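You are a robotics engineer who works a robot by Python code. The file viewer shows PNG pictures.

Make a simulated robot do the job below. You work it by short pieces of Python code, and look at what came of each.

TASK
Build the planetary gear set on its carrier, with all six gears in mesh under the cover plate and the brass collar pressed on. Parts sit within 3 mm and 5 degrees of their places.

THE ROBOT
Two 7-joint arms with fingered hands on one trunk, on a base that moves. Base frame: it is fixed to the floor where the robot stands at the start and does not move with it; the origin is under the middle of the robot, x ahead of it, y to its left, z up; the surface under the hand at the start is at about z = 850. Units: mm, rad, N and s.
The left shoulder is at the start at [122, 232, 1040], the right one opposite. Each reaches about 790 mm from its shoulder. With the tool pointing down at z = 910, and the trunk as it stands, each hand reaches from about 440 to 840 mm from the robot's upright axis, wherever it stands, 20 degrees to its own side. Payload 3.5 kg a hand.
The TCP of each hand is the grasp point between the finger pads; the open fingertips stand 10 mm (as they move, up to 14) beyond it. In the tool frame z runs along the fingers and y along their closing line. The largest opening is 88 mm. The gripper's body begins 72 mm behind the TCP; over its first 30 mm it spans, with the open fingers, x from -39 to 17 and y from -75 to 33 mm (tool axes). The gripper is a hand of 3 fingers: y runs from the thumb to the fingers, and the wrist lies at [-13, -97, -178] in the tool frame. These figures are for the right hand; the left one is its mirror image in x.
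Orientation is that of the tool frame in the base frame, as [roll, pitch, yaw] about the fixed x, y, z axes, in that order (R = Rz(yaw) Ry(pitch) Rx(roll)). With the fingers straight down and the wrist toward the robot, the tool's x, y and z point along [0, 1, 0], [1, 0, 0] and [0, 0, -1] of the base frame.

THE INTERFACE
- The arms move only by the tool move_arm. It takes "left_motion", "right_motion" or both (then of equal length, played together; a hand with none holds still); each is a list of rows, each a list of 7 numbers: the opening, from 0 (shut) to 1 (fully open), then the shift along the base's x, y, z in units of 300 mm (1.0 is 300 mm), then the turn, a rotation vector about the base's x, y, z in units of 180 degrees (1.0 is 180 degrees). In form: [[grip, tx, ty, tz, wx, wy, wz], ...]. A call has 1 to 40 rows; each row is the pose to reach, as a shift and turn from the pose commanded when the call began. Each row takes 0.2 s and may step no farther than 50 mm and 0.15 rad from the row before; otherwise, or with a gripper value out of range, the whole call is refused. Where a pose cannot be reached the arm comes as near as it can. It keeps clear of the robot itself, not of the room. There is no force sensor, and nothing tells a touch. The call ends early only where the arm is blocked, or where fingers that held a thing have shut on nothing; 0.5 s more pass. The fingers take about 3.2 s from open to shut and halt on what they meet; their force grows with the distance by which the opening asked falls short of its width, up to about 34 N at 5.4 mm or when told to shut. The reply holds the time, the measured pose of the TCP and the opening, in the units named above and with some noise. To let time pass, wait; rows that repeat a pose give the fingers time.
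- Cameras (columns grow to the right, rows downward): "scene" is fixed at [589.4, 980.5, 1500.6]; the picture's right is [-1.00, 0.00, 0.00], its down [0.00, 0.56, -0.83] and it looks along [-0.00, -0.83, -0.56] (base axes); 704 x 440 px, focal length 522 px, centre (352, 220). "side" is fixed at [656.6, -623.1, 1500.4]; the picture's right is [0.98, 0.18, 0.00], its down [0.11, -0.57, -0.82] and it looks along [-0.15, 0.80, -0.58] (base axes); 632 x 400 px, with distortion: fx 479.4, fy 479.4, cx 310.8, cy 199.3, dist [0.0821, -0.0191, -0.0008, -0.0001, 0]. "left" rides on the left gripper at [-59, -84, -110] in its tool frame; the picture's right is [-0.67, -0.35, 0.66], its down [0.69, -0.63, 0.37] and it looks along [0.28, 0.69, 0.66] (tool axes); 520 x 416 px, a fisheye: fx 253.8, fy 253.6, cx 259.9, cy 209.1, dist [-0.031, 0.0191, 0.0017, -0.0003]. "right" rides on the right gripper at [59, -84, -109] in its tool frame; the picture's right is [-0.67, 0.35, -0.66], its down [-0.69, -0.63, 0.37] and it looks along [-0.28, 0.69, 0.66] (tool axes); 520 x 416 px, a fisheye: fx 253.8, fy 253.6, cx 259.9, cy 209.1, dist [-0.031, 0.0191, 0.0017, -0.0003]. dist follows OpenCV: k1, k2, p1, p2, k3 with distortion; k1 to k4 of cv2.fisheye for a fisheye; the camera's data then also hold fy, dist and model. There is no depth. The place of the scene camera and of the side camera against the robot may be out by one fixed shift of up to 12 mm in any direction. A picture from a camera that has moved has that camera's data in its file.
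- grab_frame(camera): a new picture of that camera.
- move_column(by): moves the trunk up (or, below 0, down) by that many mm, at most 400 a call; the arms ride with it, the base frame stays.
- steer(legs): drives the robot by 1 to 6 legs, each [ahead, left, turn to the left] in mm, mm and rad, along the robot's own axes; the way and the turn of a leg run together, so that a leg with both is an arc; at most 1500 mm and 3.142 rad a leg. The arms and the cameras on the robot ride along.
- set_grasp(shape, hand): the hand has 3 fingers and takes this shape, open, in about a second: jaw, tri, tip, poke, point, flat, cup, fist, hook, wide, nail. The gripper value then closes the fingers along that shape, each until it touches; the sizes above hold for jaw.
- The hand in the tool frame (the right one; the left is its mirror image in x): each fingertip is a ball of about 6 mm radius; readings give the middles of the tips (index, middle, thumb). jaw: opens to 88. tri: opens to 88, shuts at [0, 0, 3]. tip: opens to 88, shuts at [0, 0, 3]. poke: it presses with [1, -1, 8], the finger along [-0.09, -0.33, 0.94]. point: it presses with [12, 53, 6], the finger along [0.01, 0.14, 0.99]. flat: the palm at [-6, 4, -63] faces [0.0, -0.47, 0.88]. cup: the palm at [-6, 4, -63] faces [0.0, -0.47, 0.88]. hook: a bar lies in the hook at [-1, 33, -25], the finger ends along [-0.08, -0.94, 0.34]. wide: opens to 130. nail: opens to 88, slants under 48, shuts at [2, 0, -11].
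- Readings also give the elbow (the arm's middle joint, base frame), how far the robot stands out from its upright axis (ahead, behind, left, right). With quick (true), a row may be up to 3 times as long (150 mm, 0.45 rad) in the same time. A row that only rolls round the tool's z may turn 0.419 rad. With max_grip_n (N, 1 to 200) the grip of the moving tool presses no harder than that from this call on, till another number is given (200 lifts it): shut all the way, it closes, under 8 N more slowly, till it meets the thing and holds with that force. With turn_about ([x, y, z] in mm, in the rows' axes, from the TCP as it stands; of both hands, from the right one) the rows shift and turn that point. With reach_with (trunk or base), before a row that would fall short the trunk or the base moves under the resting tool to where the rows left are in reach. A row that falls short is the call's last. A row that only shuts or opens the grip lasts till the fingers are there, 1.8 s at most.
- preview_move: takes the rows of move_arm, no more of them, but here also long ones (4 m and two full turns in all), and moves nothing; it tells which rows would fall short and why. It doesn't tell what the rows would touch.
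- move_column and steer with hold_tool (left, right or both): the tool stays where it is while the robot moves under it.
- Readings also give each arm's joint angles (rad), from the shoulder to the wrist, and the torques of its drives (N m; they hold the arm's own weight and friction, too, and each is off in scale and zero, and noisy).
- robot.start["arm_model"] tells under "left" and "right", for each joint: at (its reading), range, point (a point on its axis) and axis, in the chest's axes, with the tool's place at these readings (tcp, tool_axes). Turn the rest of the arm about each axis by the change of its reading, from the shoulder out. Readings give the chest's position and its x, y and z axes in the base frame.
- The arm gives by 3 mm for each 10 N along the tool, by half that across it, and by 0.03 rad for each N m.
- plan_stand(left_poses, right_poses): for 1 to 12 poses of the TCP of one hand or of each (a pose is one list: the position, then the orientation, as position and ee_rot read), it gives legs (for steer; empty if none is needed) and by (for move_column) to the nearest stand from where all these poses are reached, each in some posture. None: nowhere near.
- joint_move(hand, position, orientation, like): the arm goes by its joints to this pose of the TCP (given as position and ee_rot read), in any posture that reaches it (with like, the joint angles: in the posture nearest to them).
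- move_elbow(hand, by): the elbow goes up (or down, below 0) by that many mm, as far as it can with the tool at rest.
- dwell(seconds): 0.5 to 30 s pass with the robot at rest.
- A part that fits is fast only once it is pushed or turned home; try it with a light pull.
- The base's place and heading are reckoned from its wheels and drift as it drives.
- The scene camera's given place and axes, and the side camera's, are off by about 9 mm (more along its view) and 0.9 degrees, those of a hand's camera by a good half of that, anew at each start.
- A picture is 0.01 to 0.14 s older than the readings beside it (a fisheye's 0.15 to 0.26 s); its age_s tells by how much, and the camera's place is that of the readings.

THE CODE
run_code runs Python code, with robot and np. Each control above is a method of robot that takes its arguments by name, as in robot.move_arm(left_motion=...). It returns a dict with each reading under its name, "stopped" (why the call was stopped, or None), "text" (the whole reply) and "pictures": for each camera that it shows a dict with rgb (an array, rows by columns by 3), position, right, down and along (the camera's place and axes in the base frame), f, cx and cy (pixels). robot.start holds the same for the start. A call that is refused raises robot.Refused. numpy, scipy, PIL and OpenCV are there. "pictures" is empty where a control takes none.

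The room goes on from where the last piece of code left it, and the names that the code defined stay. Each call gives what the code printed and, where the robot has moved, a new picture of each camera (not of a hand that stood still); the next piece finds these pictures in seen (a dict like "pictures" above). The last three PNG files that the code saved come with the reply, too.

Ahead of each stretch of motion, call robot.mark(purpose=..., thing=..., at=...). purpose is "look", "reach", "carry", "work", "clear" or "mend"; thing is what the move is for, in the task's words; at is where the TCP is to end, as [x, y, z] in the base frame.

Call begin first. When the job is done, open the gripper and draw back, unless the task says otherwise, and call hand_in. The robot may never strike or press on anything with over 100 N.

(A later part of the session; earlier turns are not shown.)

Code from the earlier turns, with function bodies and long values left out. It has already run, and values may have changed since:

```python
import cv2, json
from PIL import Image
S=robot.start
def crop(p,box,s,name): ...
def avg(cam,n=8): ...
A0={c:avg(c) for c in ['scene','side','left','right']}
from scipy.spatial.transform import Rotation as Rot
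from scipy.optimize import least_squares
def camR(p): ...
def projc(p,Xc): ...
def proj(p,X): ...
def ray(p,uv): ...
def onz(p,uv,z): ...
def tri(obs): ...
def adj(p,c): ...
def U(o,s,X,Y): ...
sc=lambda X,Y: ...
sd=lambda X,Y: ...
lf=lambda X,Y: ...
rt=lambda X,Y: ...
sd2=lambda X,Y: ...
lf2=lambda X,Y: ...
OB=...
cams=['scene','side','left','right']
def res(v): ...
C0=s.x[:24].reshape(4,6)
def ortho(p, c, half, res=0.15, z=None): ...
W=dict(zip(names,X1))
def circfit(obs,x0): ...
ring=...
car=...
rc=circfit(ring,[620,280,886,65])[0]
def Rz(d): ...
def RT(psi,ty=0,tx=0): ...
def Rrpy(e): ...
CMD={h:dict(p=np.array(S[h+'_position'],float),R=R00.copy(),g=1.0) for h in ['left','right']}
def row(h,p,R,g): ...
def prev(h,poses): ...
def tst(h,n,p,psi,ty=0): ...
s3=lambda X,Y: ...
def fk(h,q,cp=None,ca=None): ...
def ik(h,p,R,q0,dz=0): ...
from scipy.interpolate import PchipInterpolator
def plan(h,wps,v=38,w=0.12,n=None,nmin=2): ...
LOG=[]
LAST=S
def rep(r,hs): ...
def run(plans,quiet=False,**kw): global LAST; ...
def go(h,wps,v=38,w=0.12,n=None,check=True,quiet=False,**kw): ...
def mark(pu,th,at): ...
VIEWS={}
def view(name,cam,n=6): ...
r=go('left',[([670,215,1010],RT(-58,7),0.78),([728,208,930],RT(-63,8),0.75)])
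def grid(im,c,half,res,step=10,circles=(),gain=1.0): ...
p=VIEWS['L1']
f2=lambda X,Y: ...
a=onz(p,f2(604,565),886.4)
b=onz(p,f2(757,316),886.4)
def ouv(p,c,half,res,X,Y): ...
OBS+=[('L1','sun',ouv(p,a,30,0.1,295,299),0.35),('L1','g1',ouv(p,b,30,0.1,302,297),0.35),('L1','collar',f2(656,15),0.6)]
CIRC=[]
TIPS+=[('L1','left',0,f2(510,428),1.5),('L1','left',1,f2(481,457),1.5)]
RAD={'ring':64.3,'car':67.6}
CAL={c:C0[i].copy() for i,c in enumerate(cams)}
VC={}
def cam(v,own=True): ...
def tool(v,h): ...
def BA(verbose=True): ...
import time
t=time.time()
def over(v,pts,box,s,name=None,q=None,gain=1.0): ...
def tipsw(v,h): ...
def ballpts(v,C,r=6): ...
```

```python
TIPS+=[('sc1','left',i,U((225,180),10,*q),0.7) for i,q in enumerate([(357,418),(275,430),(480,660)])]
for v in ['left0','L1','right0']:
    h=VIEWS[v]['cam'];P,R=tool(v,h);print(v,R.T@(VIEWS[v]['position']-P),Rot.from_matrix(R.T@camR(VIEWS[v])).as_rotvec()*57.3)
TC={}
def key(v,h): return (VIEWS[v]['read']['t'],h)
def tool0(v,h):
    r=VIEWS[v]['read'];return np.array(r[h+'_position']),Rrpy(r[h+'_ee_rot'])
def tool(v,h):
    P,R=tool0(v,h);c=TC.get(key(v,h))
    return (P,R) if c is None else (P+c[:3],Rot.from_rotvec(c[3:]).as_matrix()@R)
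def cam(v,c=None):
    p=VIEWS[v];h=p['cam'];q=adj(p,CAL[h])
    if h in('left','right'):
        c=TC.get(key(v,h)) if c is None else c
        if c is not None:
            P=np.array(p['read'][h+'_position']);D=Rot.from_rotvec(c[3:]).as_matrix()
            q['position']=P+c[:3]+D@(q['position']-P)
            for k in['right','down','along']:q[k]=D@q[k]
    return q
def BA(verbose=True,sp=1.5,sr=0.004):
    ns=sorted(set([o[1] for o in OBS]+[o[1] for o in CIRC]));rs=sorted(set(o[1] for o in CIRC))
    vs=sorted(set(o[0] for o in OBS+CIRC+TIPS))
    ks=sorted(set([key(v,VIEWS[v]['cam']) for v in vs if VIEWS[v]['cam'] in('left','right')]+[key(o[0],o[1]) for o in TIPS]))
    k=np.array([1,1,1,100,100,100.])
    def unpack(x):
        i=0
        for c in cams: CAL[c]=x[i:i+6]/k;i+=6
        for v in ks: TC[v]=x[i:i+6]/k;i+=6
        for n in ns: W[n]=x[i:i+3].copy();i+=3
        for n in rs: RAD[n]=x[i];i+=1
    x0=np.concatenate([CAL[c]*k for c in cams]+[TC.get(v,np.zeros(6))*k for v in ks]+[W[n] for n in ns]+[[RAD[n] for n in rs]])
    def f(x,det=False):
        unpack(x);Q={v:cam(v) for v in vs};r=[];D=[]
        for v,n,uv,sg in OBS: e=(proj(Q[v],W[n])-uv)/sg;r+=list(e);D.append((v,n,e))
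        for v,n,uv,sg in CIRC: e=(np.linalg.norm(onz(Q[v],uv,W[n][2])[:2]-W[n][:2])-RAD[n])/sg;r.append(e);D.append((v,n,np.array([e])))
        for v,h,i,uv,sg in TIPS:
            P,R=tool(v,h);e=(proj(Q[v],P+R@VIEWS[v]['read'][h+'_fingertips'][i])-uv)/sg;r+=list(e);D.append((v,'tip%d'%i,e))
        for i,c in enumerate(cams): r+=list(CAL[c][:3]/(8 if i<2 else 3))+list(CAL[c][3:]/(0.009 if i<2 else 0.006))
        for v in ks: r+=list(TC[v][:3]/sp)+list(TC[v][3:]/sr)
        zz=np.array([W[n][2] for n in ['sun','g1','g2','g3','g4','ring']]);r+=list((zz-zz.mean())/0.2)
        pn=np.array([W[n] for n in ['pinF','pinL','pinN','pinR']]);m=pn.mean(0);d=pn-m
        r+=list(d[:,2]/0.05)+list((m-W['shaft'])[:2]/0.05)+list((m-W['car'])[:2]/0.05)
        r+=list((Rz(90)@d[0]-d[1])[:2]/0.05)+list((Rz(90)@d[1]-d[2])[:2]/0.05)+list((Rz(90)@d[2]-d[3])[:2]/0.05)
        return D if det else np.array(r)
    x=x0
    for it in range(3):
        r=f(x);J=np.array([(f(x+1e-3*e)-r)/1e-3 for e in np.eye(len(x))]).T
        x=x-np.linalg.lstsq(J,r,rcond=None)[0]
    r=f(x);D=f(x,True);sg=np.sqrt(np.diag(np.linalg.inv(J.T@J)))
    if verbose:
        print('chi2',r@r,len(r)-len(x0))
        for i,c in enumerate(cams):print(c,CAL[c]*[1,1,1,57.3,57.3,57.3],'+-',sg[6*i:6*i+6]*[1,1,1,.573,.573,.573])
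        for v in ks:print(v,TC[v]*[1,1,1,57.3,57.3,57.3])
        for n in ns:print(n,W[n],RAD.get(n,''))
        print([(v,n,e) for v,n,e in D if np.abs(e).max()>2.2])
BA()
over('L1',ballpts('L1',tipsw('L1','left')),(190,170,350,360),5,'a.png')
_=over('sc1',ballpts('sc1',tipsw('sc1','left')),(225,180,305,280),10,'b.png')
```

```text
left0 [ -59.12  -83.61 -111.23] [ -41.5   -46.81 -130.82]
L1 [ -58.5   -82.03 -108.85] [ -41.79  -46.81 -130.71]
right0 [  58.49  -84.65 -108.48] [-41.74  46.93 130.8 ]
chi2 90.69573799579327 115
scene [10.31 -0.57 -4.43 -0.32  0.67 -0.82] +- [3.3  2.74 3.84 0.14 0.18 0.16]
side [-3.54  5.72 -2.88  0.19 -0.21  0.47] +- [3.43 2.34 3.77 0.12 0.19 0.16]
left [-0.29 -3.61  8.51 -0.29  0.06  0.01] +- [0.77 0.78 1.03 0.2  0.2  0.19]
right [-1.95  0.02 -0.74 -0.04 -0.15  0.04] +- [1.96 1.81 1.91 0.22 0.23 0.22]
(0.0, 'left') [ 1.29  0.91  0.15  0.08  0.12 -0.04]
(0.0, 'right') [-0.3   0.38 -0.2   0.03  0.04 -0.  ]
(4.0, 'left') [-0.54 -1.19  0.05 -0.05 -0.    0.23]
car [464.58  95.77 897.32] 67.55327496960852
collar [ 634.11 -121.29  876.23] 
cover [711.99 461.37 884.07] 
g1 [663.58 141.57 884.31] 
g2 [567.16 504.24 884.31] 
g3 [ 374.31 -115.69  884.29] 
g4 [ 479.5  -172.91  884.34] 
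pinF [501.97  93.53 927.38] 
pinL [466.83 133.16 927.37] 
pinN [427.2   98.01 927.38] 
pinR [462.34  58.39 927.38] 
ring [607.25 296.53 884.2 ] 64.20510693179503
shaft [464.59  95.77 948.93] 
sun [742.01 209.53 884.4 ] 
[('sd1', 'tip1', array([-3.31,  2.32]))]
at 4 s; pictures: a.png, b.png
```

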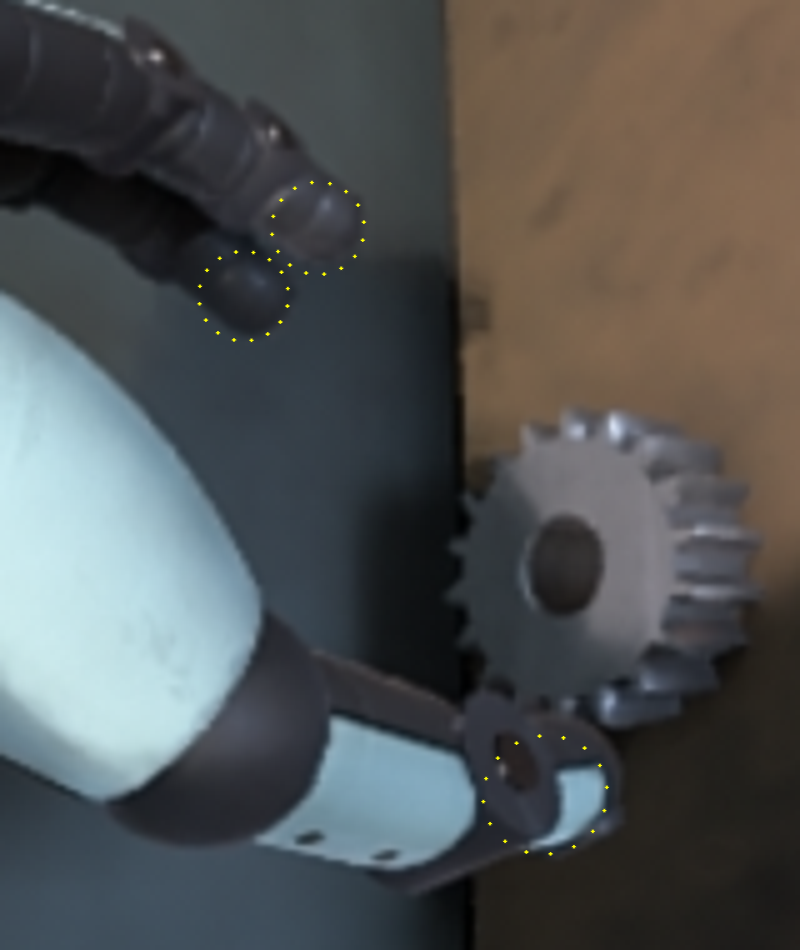

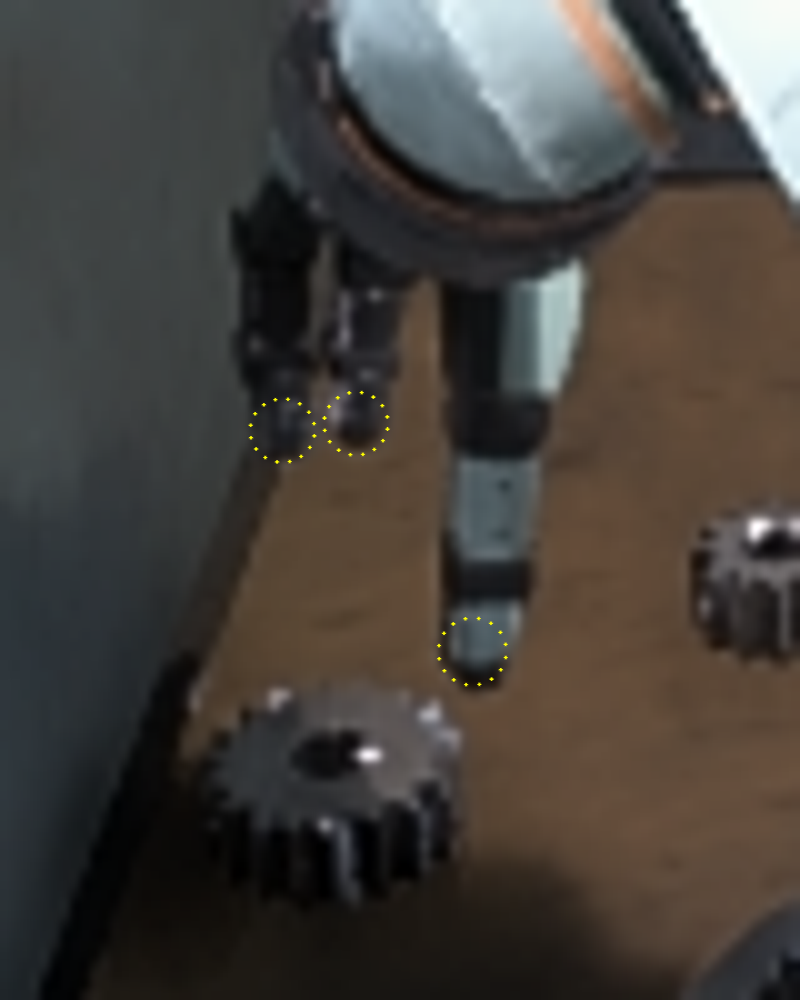

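```python
for q in [LAST['pictures']['left'],VIEWS['L1'],seen.get('left',VIEWS['L1']),robot.grab_frame(camera='left')['pictures']['left'],robot.grab_frame(camera='right')['pictures']['right'],A0['right']]:
    print(q['position'],q['along']*1000,q['right']*1000,q.get('sd'))
print(robot.preview_move(left_motion=[[0.75,0,0,0,0,0,0]])['text'])
P,R=tool0('L1','left');print(P+np.array(LAST['left_fingertips'])@R.T);print(CMD['left']['p']+np.array(LAST['left_fingertips'])@CMD['left']['R'].T)
print(np.abs(avg('left')['rgbf']-VIEWS['L1']['rgbf']).mean(),np.abs(LAST['pictures']['left']['rgb']-VIEWS['L1']['rgbf']).mean())
print([m for m in dir(robot) if not m.startswith('_')])
```

```text
Traceback (most recent call last):
  File "code11", line 2, in <module>
    for q in [LAST['pictures']['left'],VIEWS['L1'],seen.get('left',VIEWS['L1']),robot.grab_frame(camera='left')['pictures']['left'],robot.grab_frame(camera='right')['pictures']['right'],A0['right']]:
              ~~~~~~~~~~~~~~~~^^^^^^^^
KeyError: 'left'
at 4 s; pictures: none, as the robot has not moved
```

```python
print(LAST['pictures'].keys(), seen.keys())
for q in [VIEWS['L1'],seen.get('left',VIEWS['L1']),robot.grab_frame(camera='left')['pictures']['left'],robot.grab_frame(camera='right')['pictures']['right'],A0['right']]:
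    print(q['position'],q['along']*1000,q['right']*1000,q.get('sd'))
print(robot.preview_move(left_motion=[[0.75,0,0,0,0,0,0]])['text'])
P,R=tool0('L1','left');print(P+np.array(LAST['left_fingertips'])@R.T);print(CMD['left']['p']+np.array(LAST['left_fingertips'])@CMD['left']['R'].T)
print(np.abs(avg('left')['rgbf']-VIEWS['L1']['rgbf']).mean())
```

```text
dict_keys([]) dict_keys(['scene', 'right', 'left', 'side'])
[ 624.4  246.9 1034.7] [ 648.2 -449.9 -614.3] [-669.6   47.2 -741.2] [0. 0. 0.]
[ 624.4  246.9 1034.7] [ 648.2 -449.9 -614.3] [-669.6   47.2 -741.2] None
[ 624.4  246.9 1034.7] [ 648.2 -449.9 -614.3] [-669.6   47.2 -741.2] None
[ 419.4   -4.1 1307.6] [ 693.6 -285.6 -661.3] [ 350.4 -668.3  656.1] None
[ 419.4   -3.8 1307.5] [ 694.2 -285.3 -660.8] [ 349.7 -668.6  656.1] [0. 0. 0.]
every row is in reach
left fingertips at the last pose, as now bent (base frame): [[740.0, 170.0, 928.0], [753.0, 176.0, 930.0], [709.0, 243.0, 930.0]]
[[739.81 170.25 931.22]
 [752.7  176.06 933.52]
 [709.07 242.93 932.77]]
[[741.47 171.54 926.43]
 [754.36 177.32 928.82]
 [710.84 244.26 928.14]]
3.1106155
at 4 s; pictures: scene, side
```

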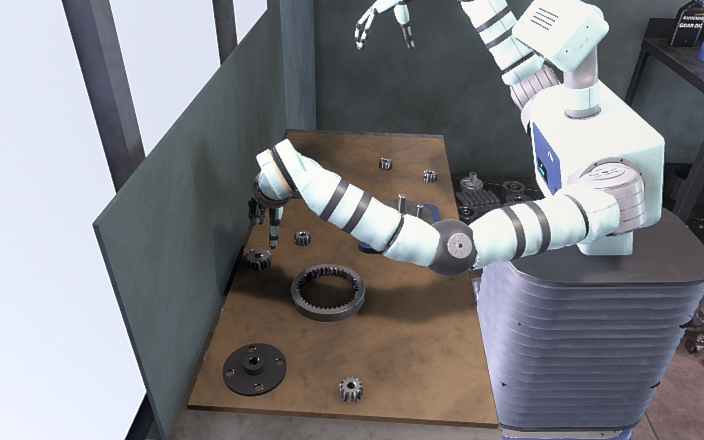

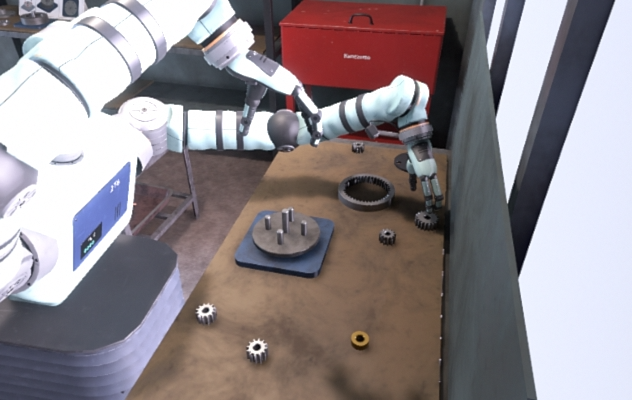

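```python
p2=avg('left')
def shift(pa,pb,box):
    g=lambda p:np.ascontiguousarray(p['rgbf'][box[1]:box[3],box[0]:box[2]].mean(2).astype(np.float32))
    cc,M=cv2.findTransformECC(g(pa),g(pb),np.eye(2,3,dtype=np.float32),cv2.MOTION_TRANSLATION);return cc,M[:,2]
for box in [(350,130,415,195),(275,245,345,310),(420,260,510,340),(200,180,270,245)]: print(shift(VIEWS['L1'],p2,box))
print(p2['rgbf'].mean(),VIEWS['L1']['rgbf'].mean())
```

```text
(0.9999849275943005, array([-0., -0.], dtype=float32))
(0.9999930313556596, array([-0.,  0.], dtype=float32))
(0.999995127879942, array([-0.,  0.], dtype=float32))
(0.9999801660634784, array([-0.01, -0.01], dtype=float32))
87.090065 87.70417
at 4 s; pictures: none, as the robot has not moved
```

```python
P,R=tool('L1','left');off=P-CMD['left']['p'];print(off)
Rg=RT(-63,8);tg=np.r_[W['sun'][:2],876]-Rg@[1.5,-0.5,2.5]
r=go('left',[(tg-off+[-2,0,26],Rg,None),(tg-off,Rg,None)],v=14)
p=view('L2','left');view('sd2','side');view('sc2','scene')
TC[key('L2','left')]=TC[key('L1','left')].copy()
def circ(c,r,n=36,R=np.eye(3)): t=np.arange(n)*2*np.pi/n; return list(np.array(c)+r*np.c_[np.cos(t),np.sin(t),0*t]@R.T)
over('L2',ballpts('L2',tipsw('L2','left'))+circ(W['sun'],7.7,18)+circ(W['sun'],25),(190,170,350,360),5,'a.png')
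crop(VIEWS['sd2'],(380,140,470,250),8,'b.png');print(tipsw('L2','left'))
```

```text
[-2.24 -2.49  4.75]
left pos [740.1, 209.5, 876.5] err [-2.75 -1.24  2.98] roterr [-0.25  0.3   0.09] w 65.5
   tips [[-5.0, 38.6, 2.9], [9.3, 39.3, 2.5], [0.9, -40.1, 2.0]] elbow [406.9, 321.7, 978.3]
   q [1.506, 0.646, -0.337, 0.805, 1.723, -1.7, -0.394] tau [18.78, 4.18, 1.91, 4.52, 0.34, 0.31, 0.04]
t 5.5 stopped None chest [65.0, 0.3, 1028.1] [1.0, -0.3, 0.002]
[[753.21 171.91 873.11]
 [766.07 177.77 875.39]
 [722.18 244.47 874.59]]
at 5 s; pictures: scene, left, side, a.png, b.png
```

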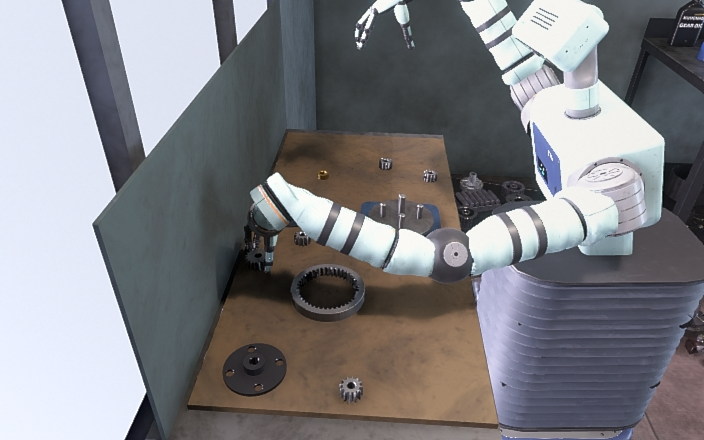

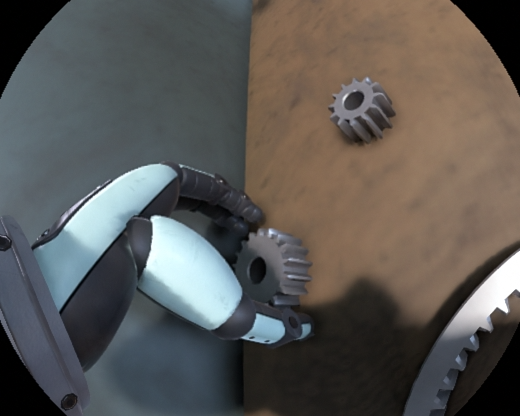

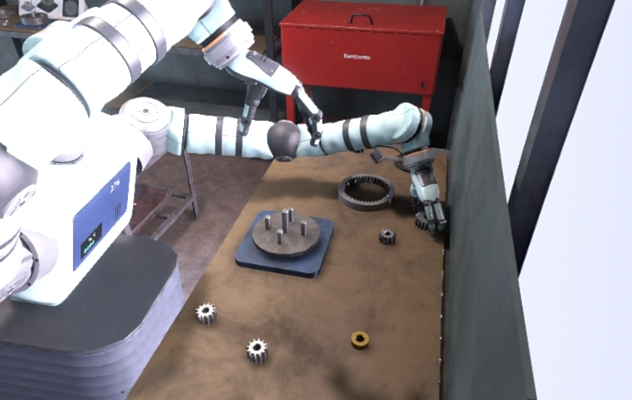

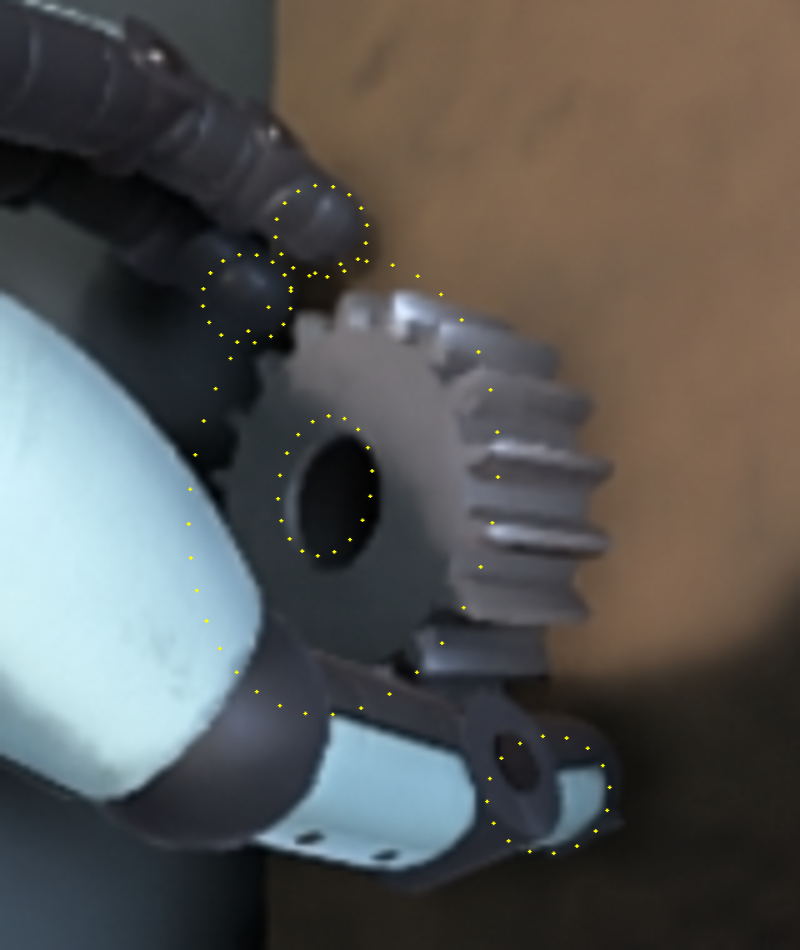

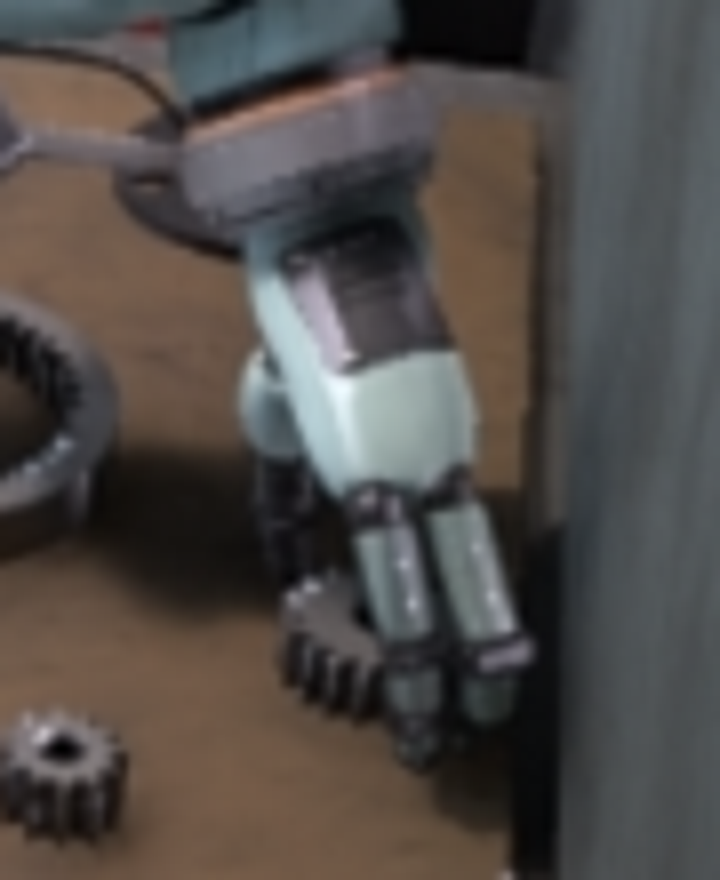

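```python
def og(v,c,half=30,res=0.1,rr=(),gain=1.3,q=None,circles=()):
    q=cam(v) if q is None else q
    c=np.array(c,float);return grid(ortho(q,c,half,res),c,half,res,circles=[(c[0],c[1],r) for r in rr]+list(circles),gain=gain)
def save(name,*rows): Image.fromarray(np.vstack([np.hstack(r) for r in rows])).save(name)
save('a.png',[og('L2',W['sun'],rr=(7.7,20)),og('L2',W['g1'],rr=(6.7,12.5))],[og('L1',W['sun'],rr=(7.7,20)),og('L1',W['g1'],rr=(6.7,12.5))])
save('b.png',[og('L2',W['ring'],75,0.15,rr=(64.2,))])
for v in ['L2']:
    h=VIEWS[v]['cam'];P,R=tool0(v,h);print(v,R.T@(VIEWS[v]['position']-P),Rot.from_matrix(R.T@camR(VIEWS[v])).as_rotvec()*57.3)
```

```text
L2 [ -58.31  -82.12 -109.93] [ -41.58  -46.87 -130.78]
at 5 s; pictures: a.png, b.png
```

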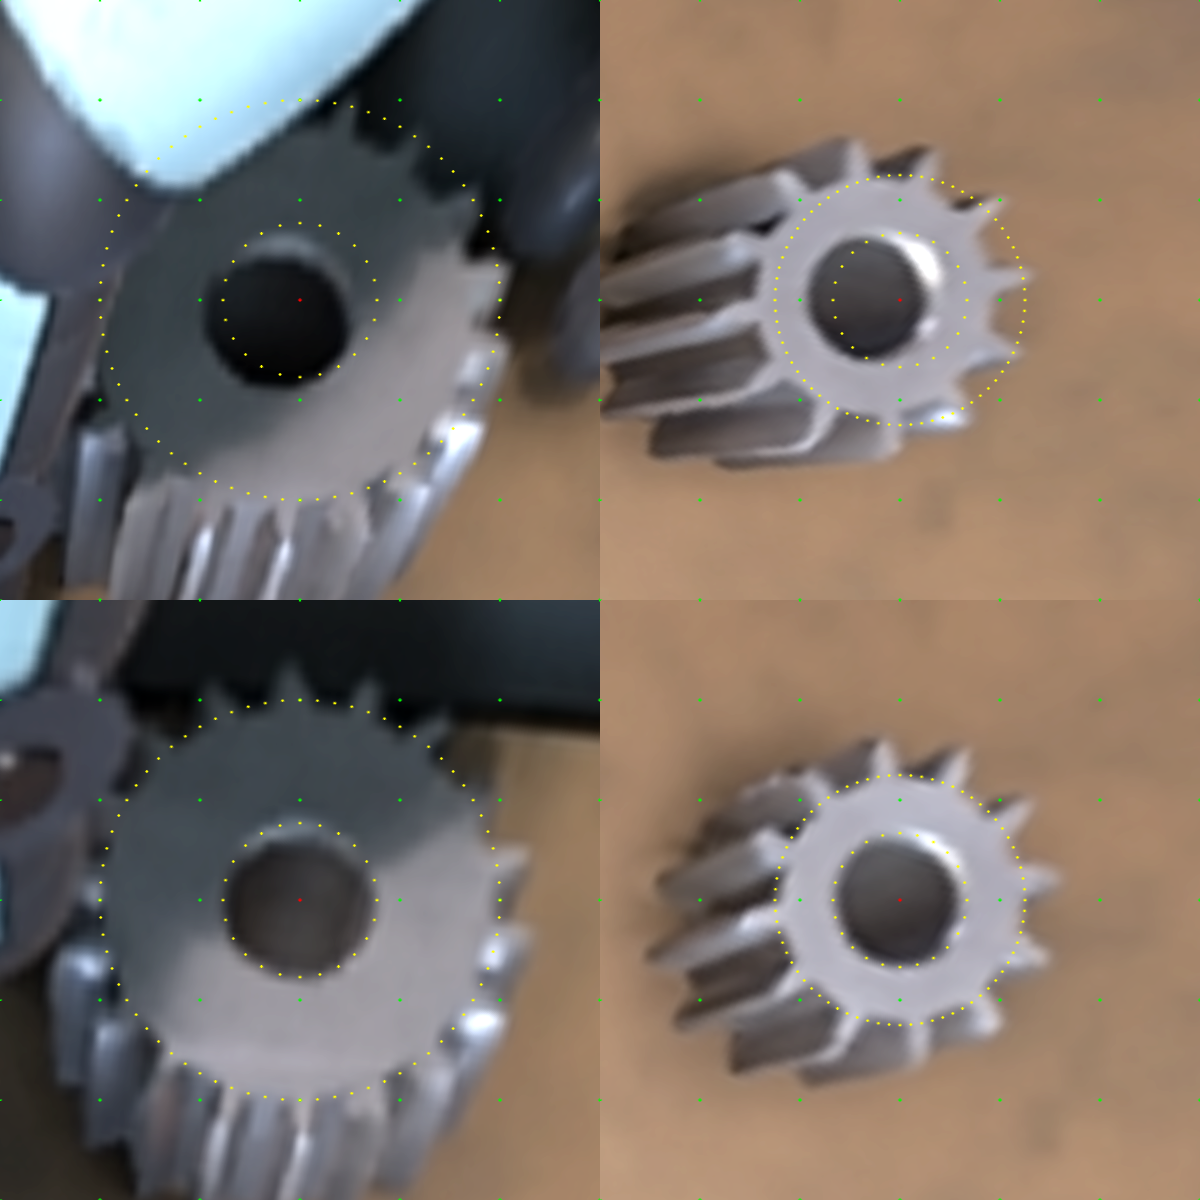

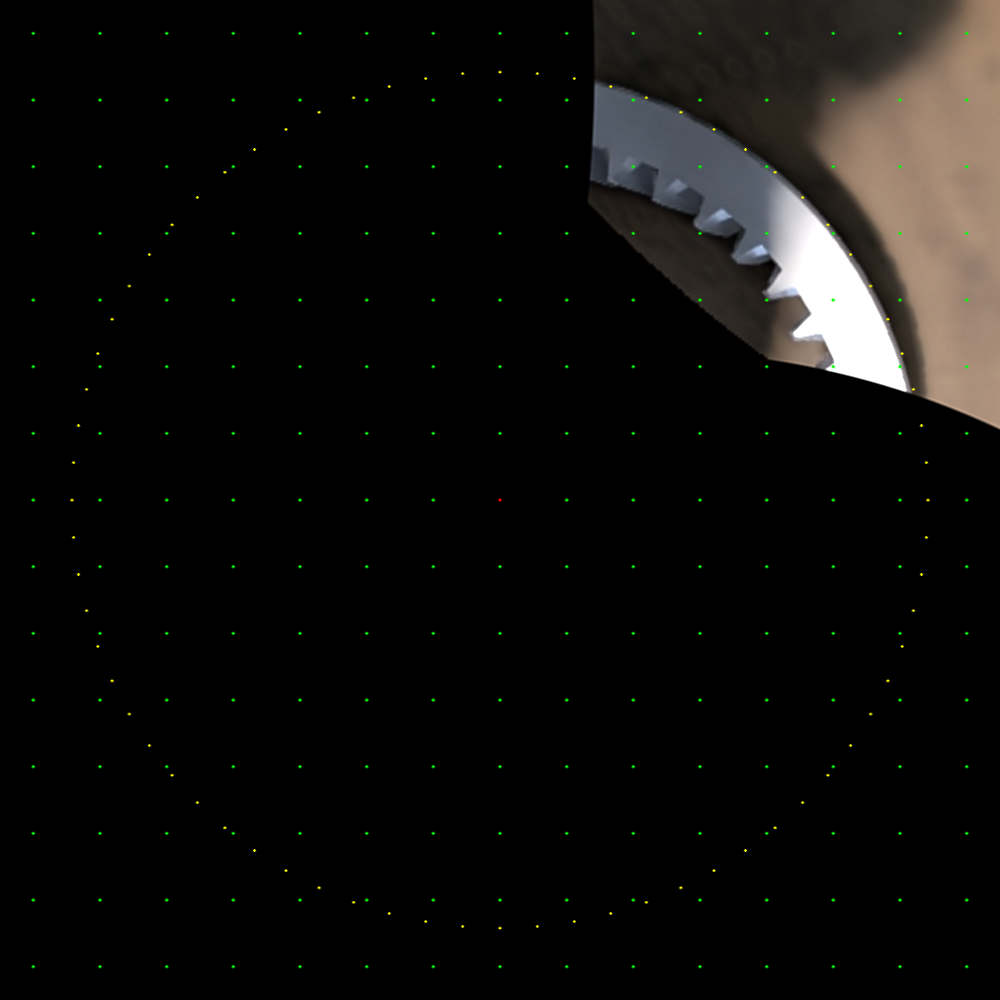

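```python
q=cam('L2')
OBS+=[('L2','sun',ouv(q,W['sun'],30,.1,282,311),0.35),('L2','g1',ouv(q,W['g1'],30,.1,275,297),0.35)]
for u in [(600,83),(700,122),(800,203),(870,300),(905,385)]: CIRC.append(('L2','ring',ouv(q,W['ring'],75,0.15,*u),0.4))
TIPS=[o for o in TIPS if not(o[0]=='sd1' and o[2]==1)]+[('sd2','left',0,U((380,140),8,418,745),0.7)]
BA(sp=0.8)
P,R=tool('L2','left');print('sun mid in tool',R.T@(W['sun']-[0,0,9]-P))
```

```text
chi2 80.42865646191377 124
scene [11.17  0.32 -7.47 -0.32  0.58 -0.93] +- [3.11 2.58 3.08 0.14 0.17 0.15]
side [-1.7   4.58 -5.43  0.12 -0.28  0.3 ] +- [3.21 2.13 2.83 0.12 0.19 0.15]
left [-0.44 -4.02  8.32 -0.44 -0.09 -0.08] +- [0.73 0.73 0.9  0.18 0.19 0.18]
right [-1.64 -0.31 -0.69  0.05 -0.2  -0.01] +- [1.61 1.38 1.54 0.21 0.22 0.21]
(0.0, 'left') [ 0.55  0.64  0.12  0.07  0.1  -0.04]
(0.0, 'right') [-0.06  0.11 -0.04  0.04  0.03  0.04]
(4.0, 'left') [-0.02  0.24 -0.62 -0.    0.02  0.16]
(5.5, 'left') [-0.36 -0.97  0.51 -0.01 -0.04  0.14]
car [465.08  96.08 896.85] 67.72096997123408
collar [ 635.71 -120.87  875.56] 
cover [712.24 463.63 883.67] 
g1 [664.58 142.72 883.74] 
g2 [566.96 506.   883.74] 
g3 [ 375.13 -116.18  883.71] 
g4 [ 480.78 -173.13  883.75] 
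pinF [502.56  93.94 926.95] 
pinL [467.21 133.57 926.95] 
pinN [427.59  98.21 926.95] 
pinR [462.94  58.59 926.95] 
ring [607.7  297.98 883.66] 64.40428848397403
shaft [465.08  96.08 948.56] 
sun [742.99 211.04 883.83] 
[]
sun mid in tool [ 3.71 -0.75  2.7 ]
at 5 s; pictures: none, as the robot has not moved
```

```python
def grip(h,g,n=1,**kw):
    c=CMD[h];return run({h:[(c['p'],c['R'],g)]*n},**kw)
r=grip('left',0.0,max_grip_n=25)
p=view('L3','left');TC[key('L3','left')]=TC[key('L2','left')].copy()
over('L3',ballpts('L3',tipsw('L3','left'))+circ(W['sun'],7.7,18),(190,170,350,360),5,'a.png',gain=1.3)
save('b.png',[og('L3',W['sun'],rr=(7.7,20)),og('L3',W['g1'],rr=(6.7,12.5))])
```

```text
left pos [740.1, 209.1, 876.5] err [-2.75 -1.64  2.98] roterr [-0.25  0.3   0.09] w 35.4
   tips [[-4.3, 21.9, 2.9], [10.7, 27.5, 3.2], [-1.0, -26.3, 2.8]] elbow [406.9, 321.7, 978.3]
   q [1.506, 0.646, -0.337, 0.805, 1.723, -1.698, -0.393] tau [19.51, 3.64, 1.76, 4.43, 0.34, 0.3, 0.06]
t 7.2 stopped None chest [65.0, 0.3, 1028.1] [1.0, -0.3, 0.002]
at 7 s; pictures: scene, left, side, a.png, b.png
```

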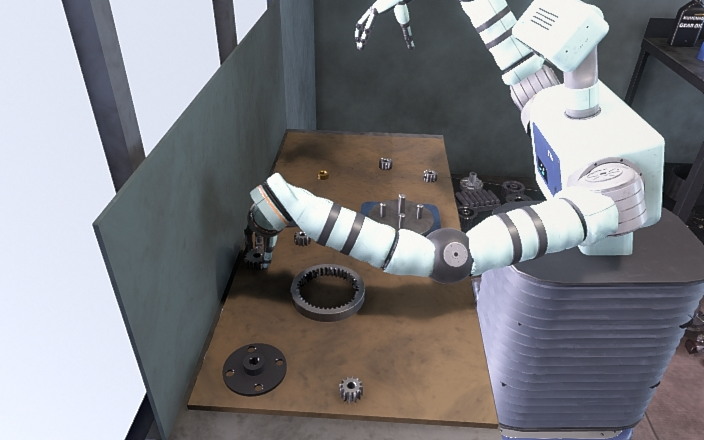

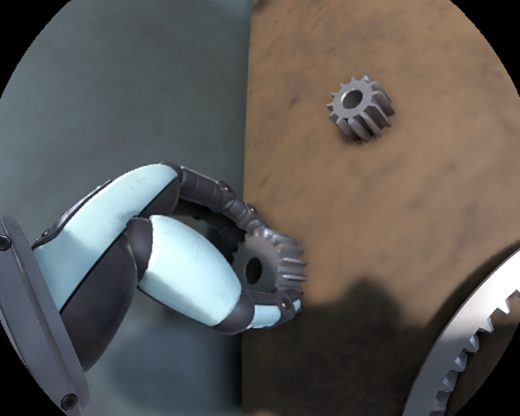

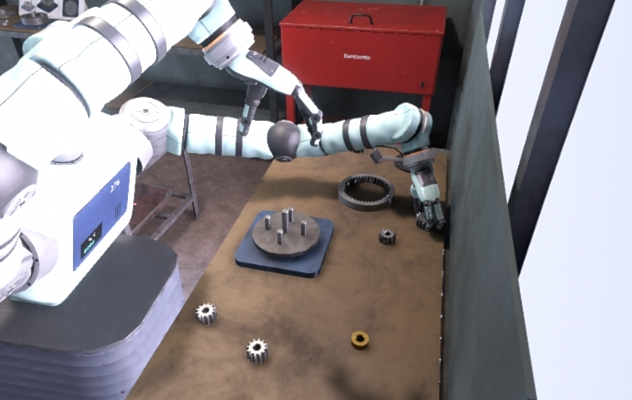

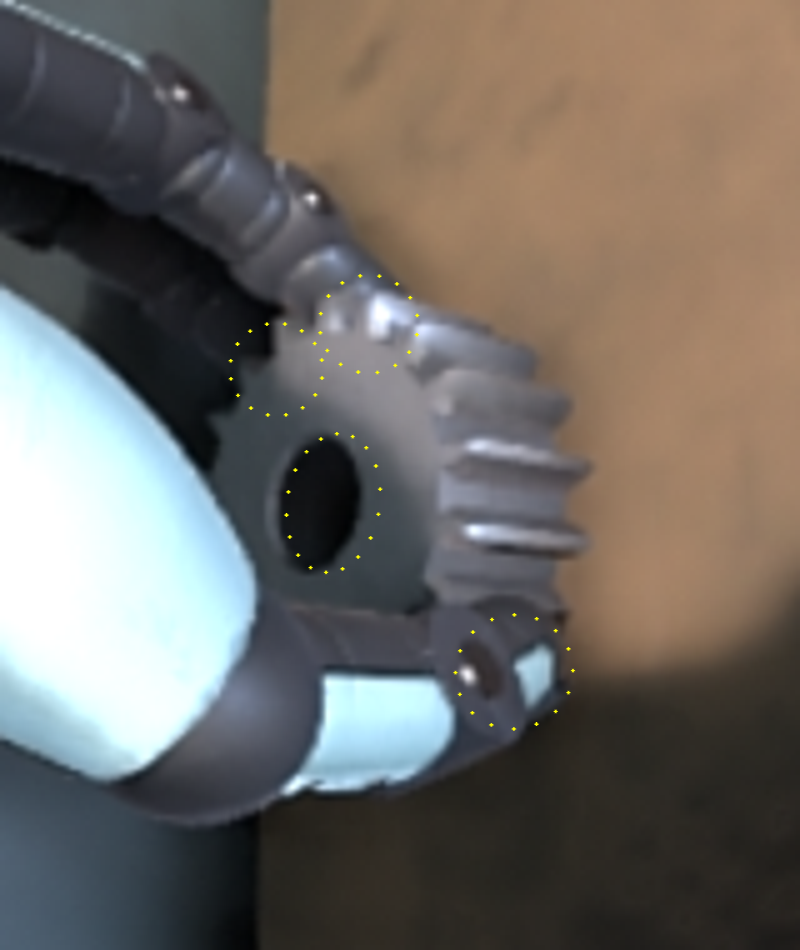

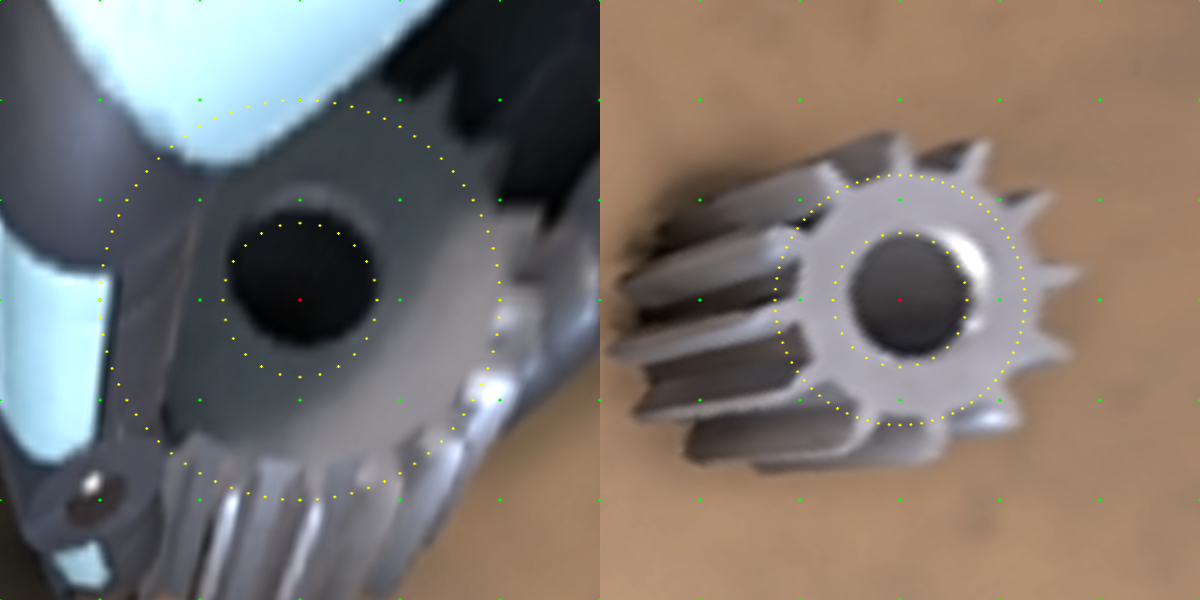

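```python
def go2(wl,wr,v=38,w=0.12,**kw):
    n=max(len(plan('left',wl,v,w)),len(plan('right',wr,v,w)))
    pls={'left':plan('left',wl,v,w,n),'right':plan('right',wr,v,w,n)}
    t=robot.preview_move(**{h+'_motion':[row(h,*x) for x in pl] for h,pl in pls.items()})['text']
    if 'every row is in reach' not in t: raise Exception(t)
    return run(pls,**kw)
Rs=RT(-15,8);tg=np.r_[W['shaft'][:2],1003]-Rs@[6,-0.5,0]+[1.5,1.5,0]
mark('carry','sun gear',[tg[0],tg[1],910])
c=CMD['left']['p']
go('left',[(c+[-3,0,30],None,None)],v=12,quiet=True)
p=view('L4','left',3);print(LAST['left_fingertips'],LAST['left_gripper_width'])
if LAST['left_gripper_width']>30:
    r=go2([([700,195,975],RT(-56,8),None),([560,140,1015],RT(-30,8),None),(tg,Rs,None)],[([485,-165,1040],RT(25),0.7),([481,-173,935],RT(35),0.6)],v=30)
    view('L5','left');view('R1','right');view('sd5','side');view('sc5','scene')
    LM=['shaft','pinF','pinL','pinN','pinR']
    over('L5',[W[n] for n in LM]+circ(W['car'],67.7,72),(220,170,460,400),5,'a.png')
    over('R1',[W[n] for n in W]+circ(W['car'],67.7,72),(0,0,520,416),2,'b.png')
    crop(VIEWS['sd5'],(235,130,335,260),8,'c.png')
```

```text
[[-5.4, 21.9, 4.1], [10.2, 24.3, 3.8], [-0.6, -25.1, 2.2]] 28.9
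at 9 s; pictures: scene, left, side
```

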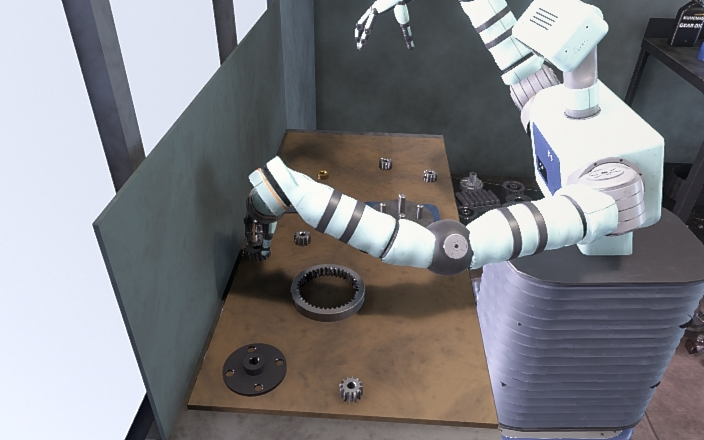

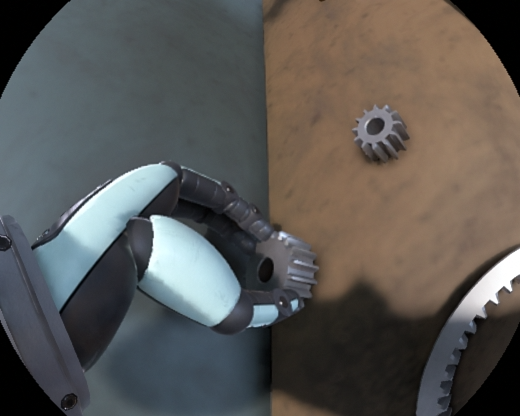

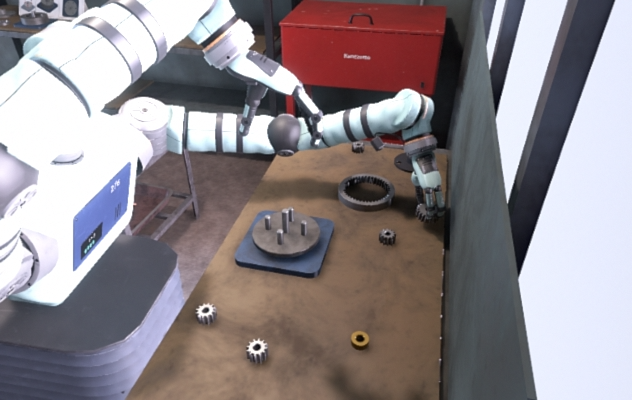

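```python
rep(LAST,['left'])
view('L4','left');view('sd4','side');view('sc4','scene');TC[key('L4','left')]=TC[key('L2','left')].copy()
a1=over('L4',ballpts('L4',tipsw('L4','left')),(210,190,340,340),6,gain=1.4)
a2=over('L3',ballpts('L3',tipsw('L3','left')),(210,190,340,340),6,gain=1.4)
save('a.png',[a2,a1])
save('b.png',[over('sd4',tipsw('sd4','left'),(400,180,460,240),12,gain=1.4),over('sc4',tipsw('sc4','left'),(230,220,290,280),12,gain=1.6)])
```

```text
left pos [739.2, 209.6, 905.6] err [-0.65 -1.14  2.08] roterr [-0.25  0.3   0.09] w 28.9
   tips [[-5.4, 21.9, 4.1], [10.2, 24.3, 3.8], [-0.6, -25.1, 2.2]] elbow [408.5, 319.2, 991.9]
   q [1.555, 0.661, -0.333, 0.803, 1.756, -1.761, -0.344] tau [20.06, 4.35, 2.15, 5.52, 0.56, 0.39, 0.09]
t 8.6 stopped None chest [65.6, -0.0, 1028.8] [1.0, -0.3, 0.002]
at 9 s; pictures: a.png, b.png
```

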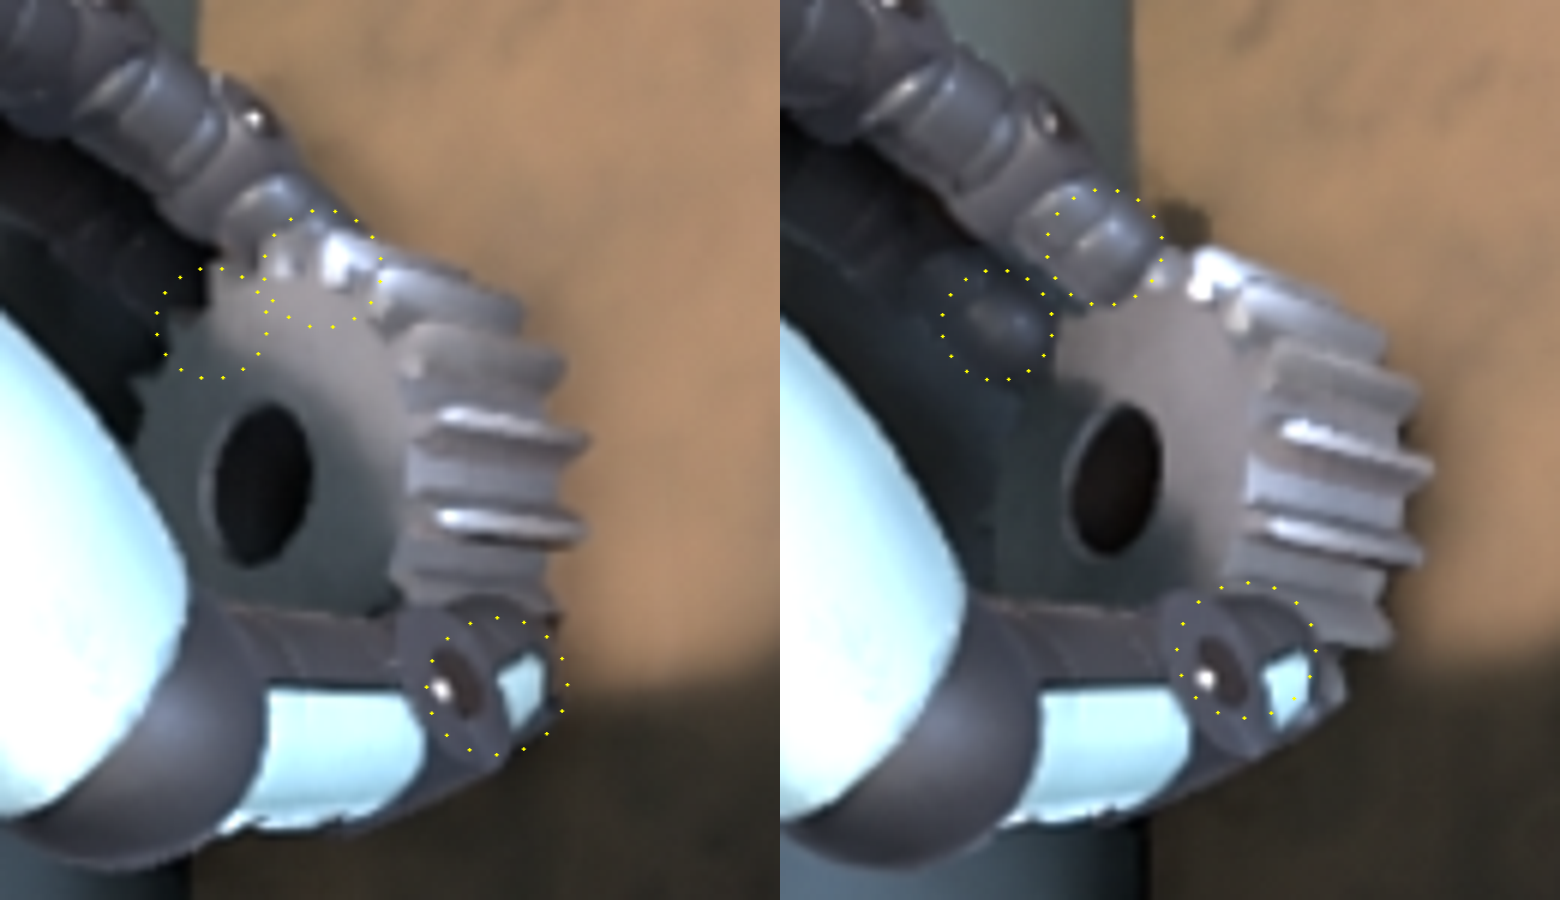

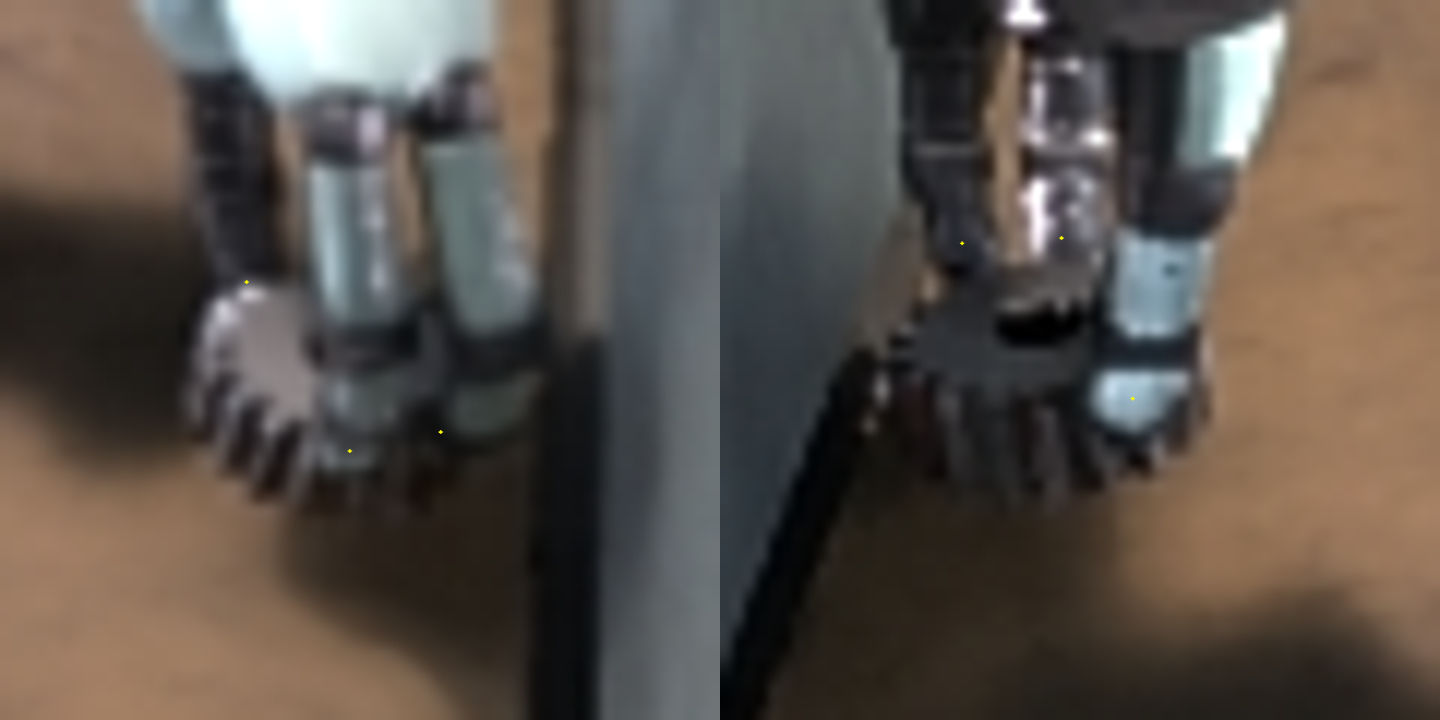

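```python
print('tau per N down',fk('left',LAST['left_joint angles'])[2][2]/1000)
c=CMD['left']['p'].copy()
mark('mend','sun gear',c+[-5,0,-30])
go('left',[(c+[-6,0,-10],None,None),(c+[-7,0,-20],None,None)],v=7)
grip('left',0.68)
go('left',[(c+[-3.5,1.5,-30.5],None,None)],v=7)
p=view('L6','left');view('sd6','side');view('sc6','scene');TC[key('L6','left')]=TC[key('L2','left')].copy()
P,R=tool('L6','left');c6=np.r_[P[:2],883.8]
save('b.png',[og('L6',c6,rr=(7.7,20)),og('L6',W['g1'],rr=(6.7,12.5))])
save('c.png',[og('L6',W['ring'],75,0.15,rr=(64.4,))])
```

```text
tau per N down [0.61 0.17 0.23 0.23 0.06 0.09 0.  ]
left pos [732.3, 209.5, 888.6] err [-0.55 -1.24  5.08] roterr [-0.48 -0.14  0.15] w 28.9
   tips [[-6.0, 21.4, 4.2], [10.2, 24.3, 3.8], [-0.6, -25.1, 2.2]] elbow [406.2, 331.4, 974.8]
   q [1.482, 0.672, -0.328, 0.894, 1.747, -1.733, -0.328] tau [14.85, 3.5, 1.11, 3.51, 0.08, -0.15, 0.08]
t 10.0 stopped None chest [64.0, 0.9, 1028.7] [1.0, -0.3, 0.002]
left pos [731.9, 210.7, 884.8] err [-0.95 -0.04  1.28] roterr [ 0.02 -0.08  0.1 ] w 59.4
   tips [[-5.2, 36.0, 2.3], [9.1, 35.9, 3.8], [0.0, -37.4, 1.9]] elbow [403.7, 334.1, 973.2]
   q [1.482, 0.672, -0.332, 0.89, 1.744, -1.735, -0.33] tau [19.15, 3.65, 1.98, 4.43, 0.31, 0.28, 0.08]
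t 11.5 stopped None chest [63.7, 0.8, 1027.1] [1.0, -0.3, 0.002]
left pos [734.2, 211.0, 875.0] err [-2.15 -1.24  1.98] roterr [-0.04  0.02  0.1 ] w 60.3
   tips [[-5.2, 36.0, 2.3], [9.1, 35.9, 3.8], [-1.1, -37.3, 3.1]] elbow [405.7, 331.3, 969.3]
   q [1.475, 0.661, -0.33, 0.867, 1.73, -1.714, -0.36] tau [19.26, 3.72, 1.92, 4.44, 0.27, 0.3, 0.05]
t 12.4 stopped None chest [63.8, 0.9, 1027.1] [1.0, -0.3, 0.002]
at 12 s; pictures: scene, left, side, b.png, c.png
```

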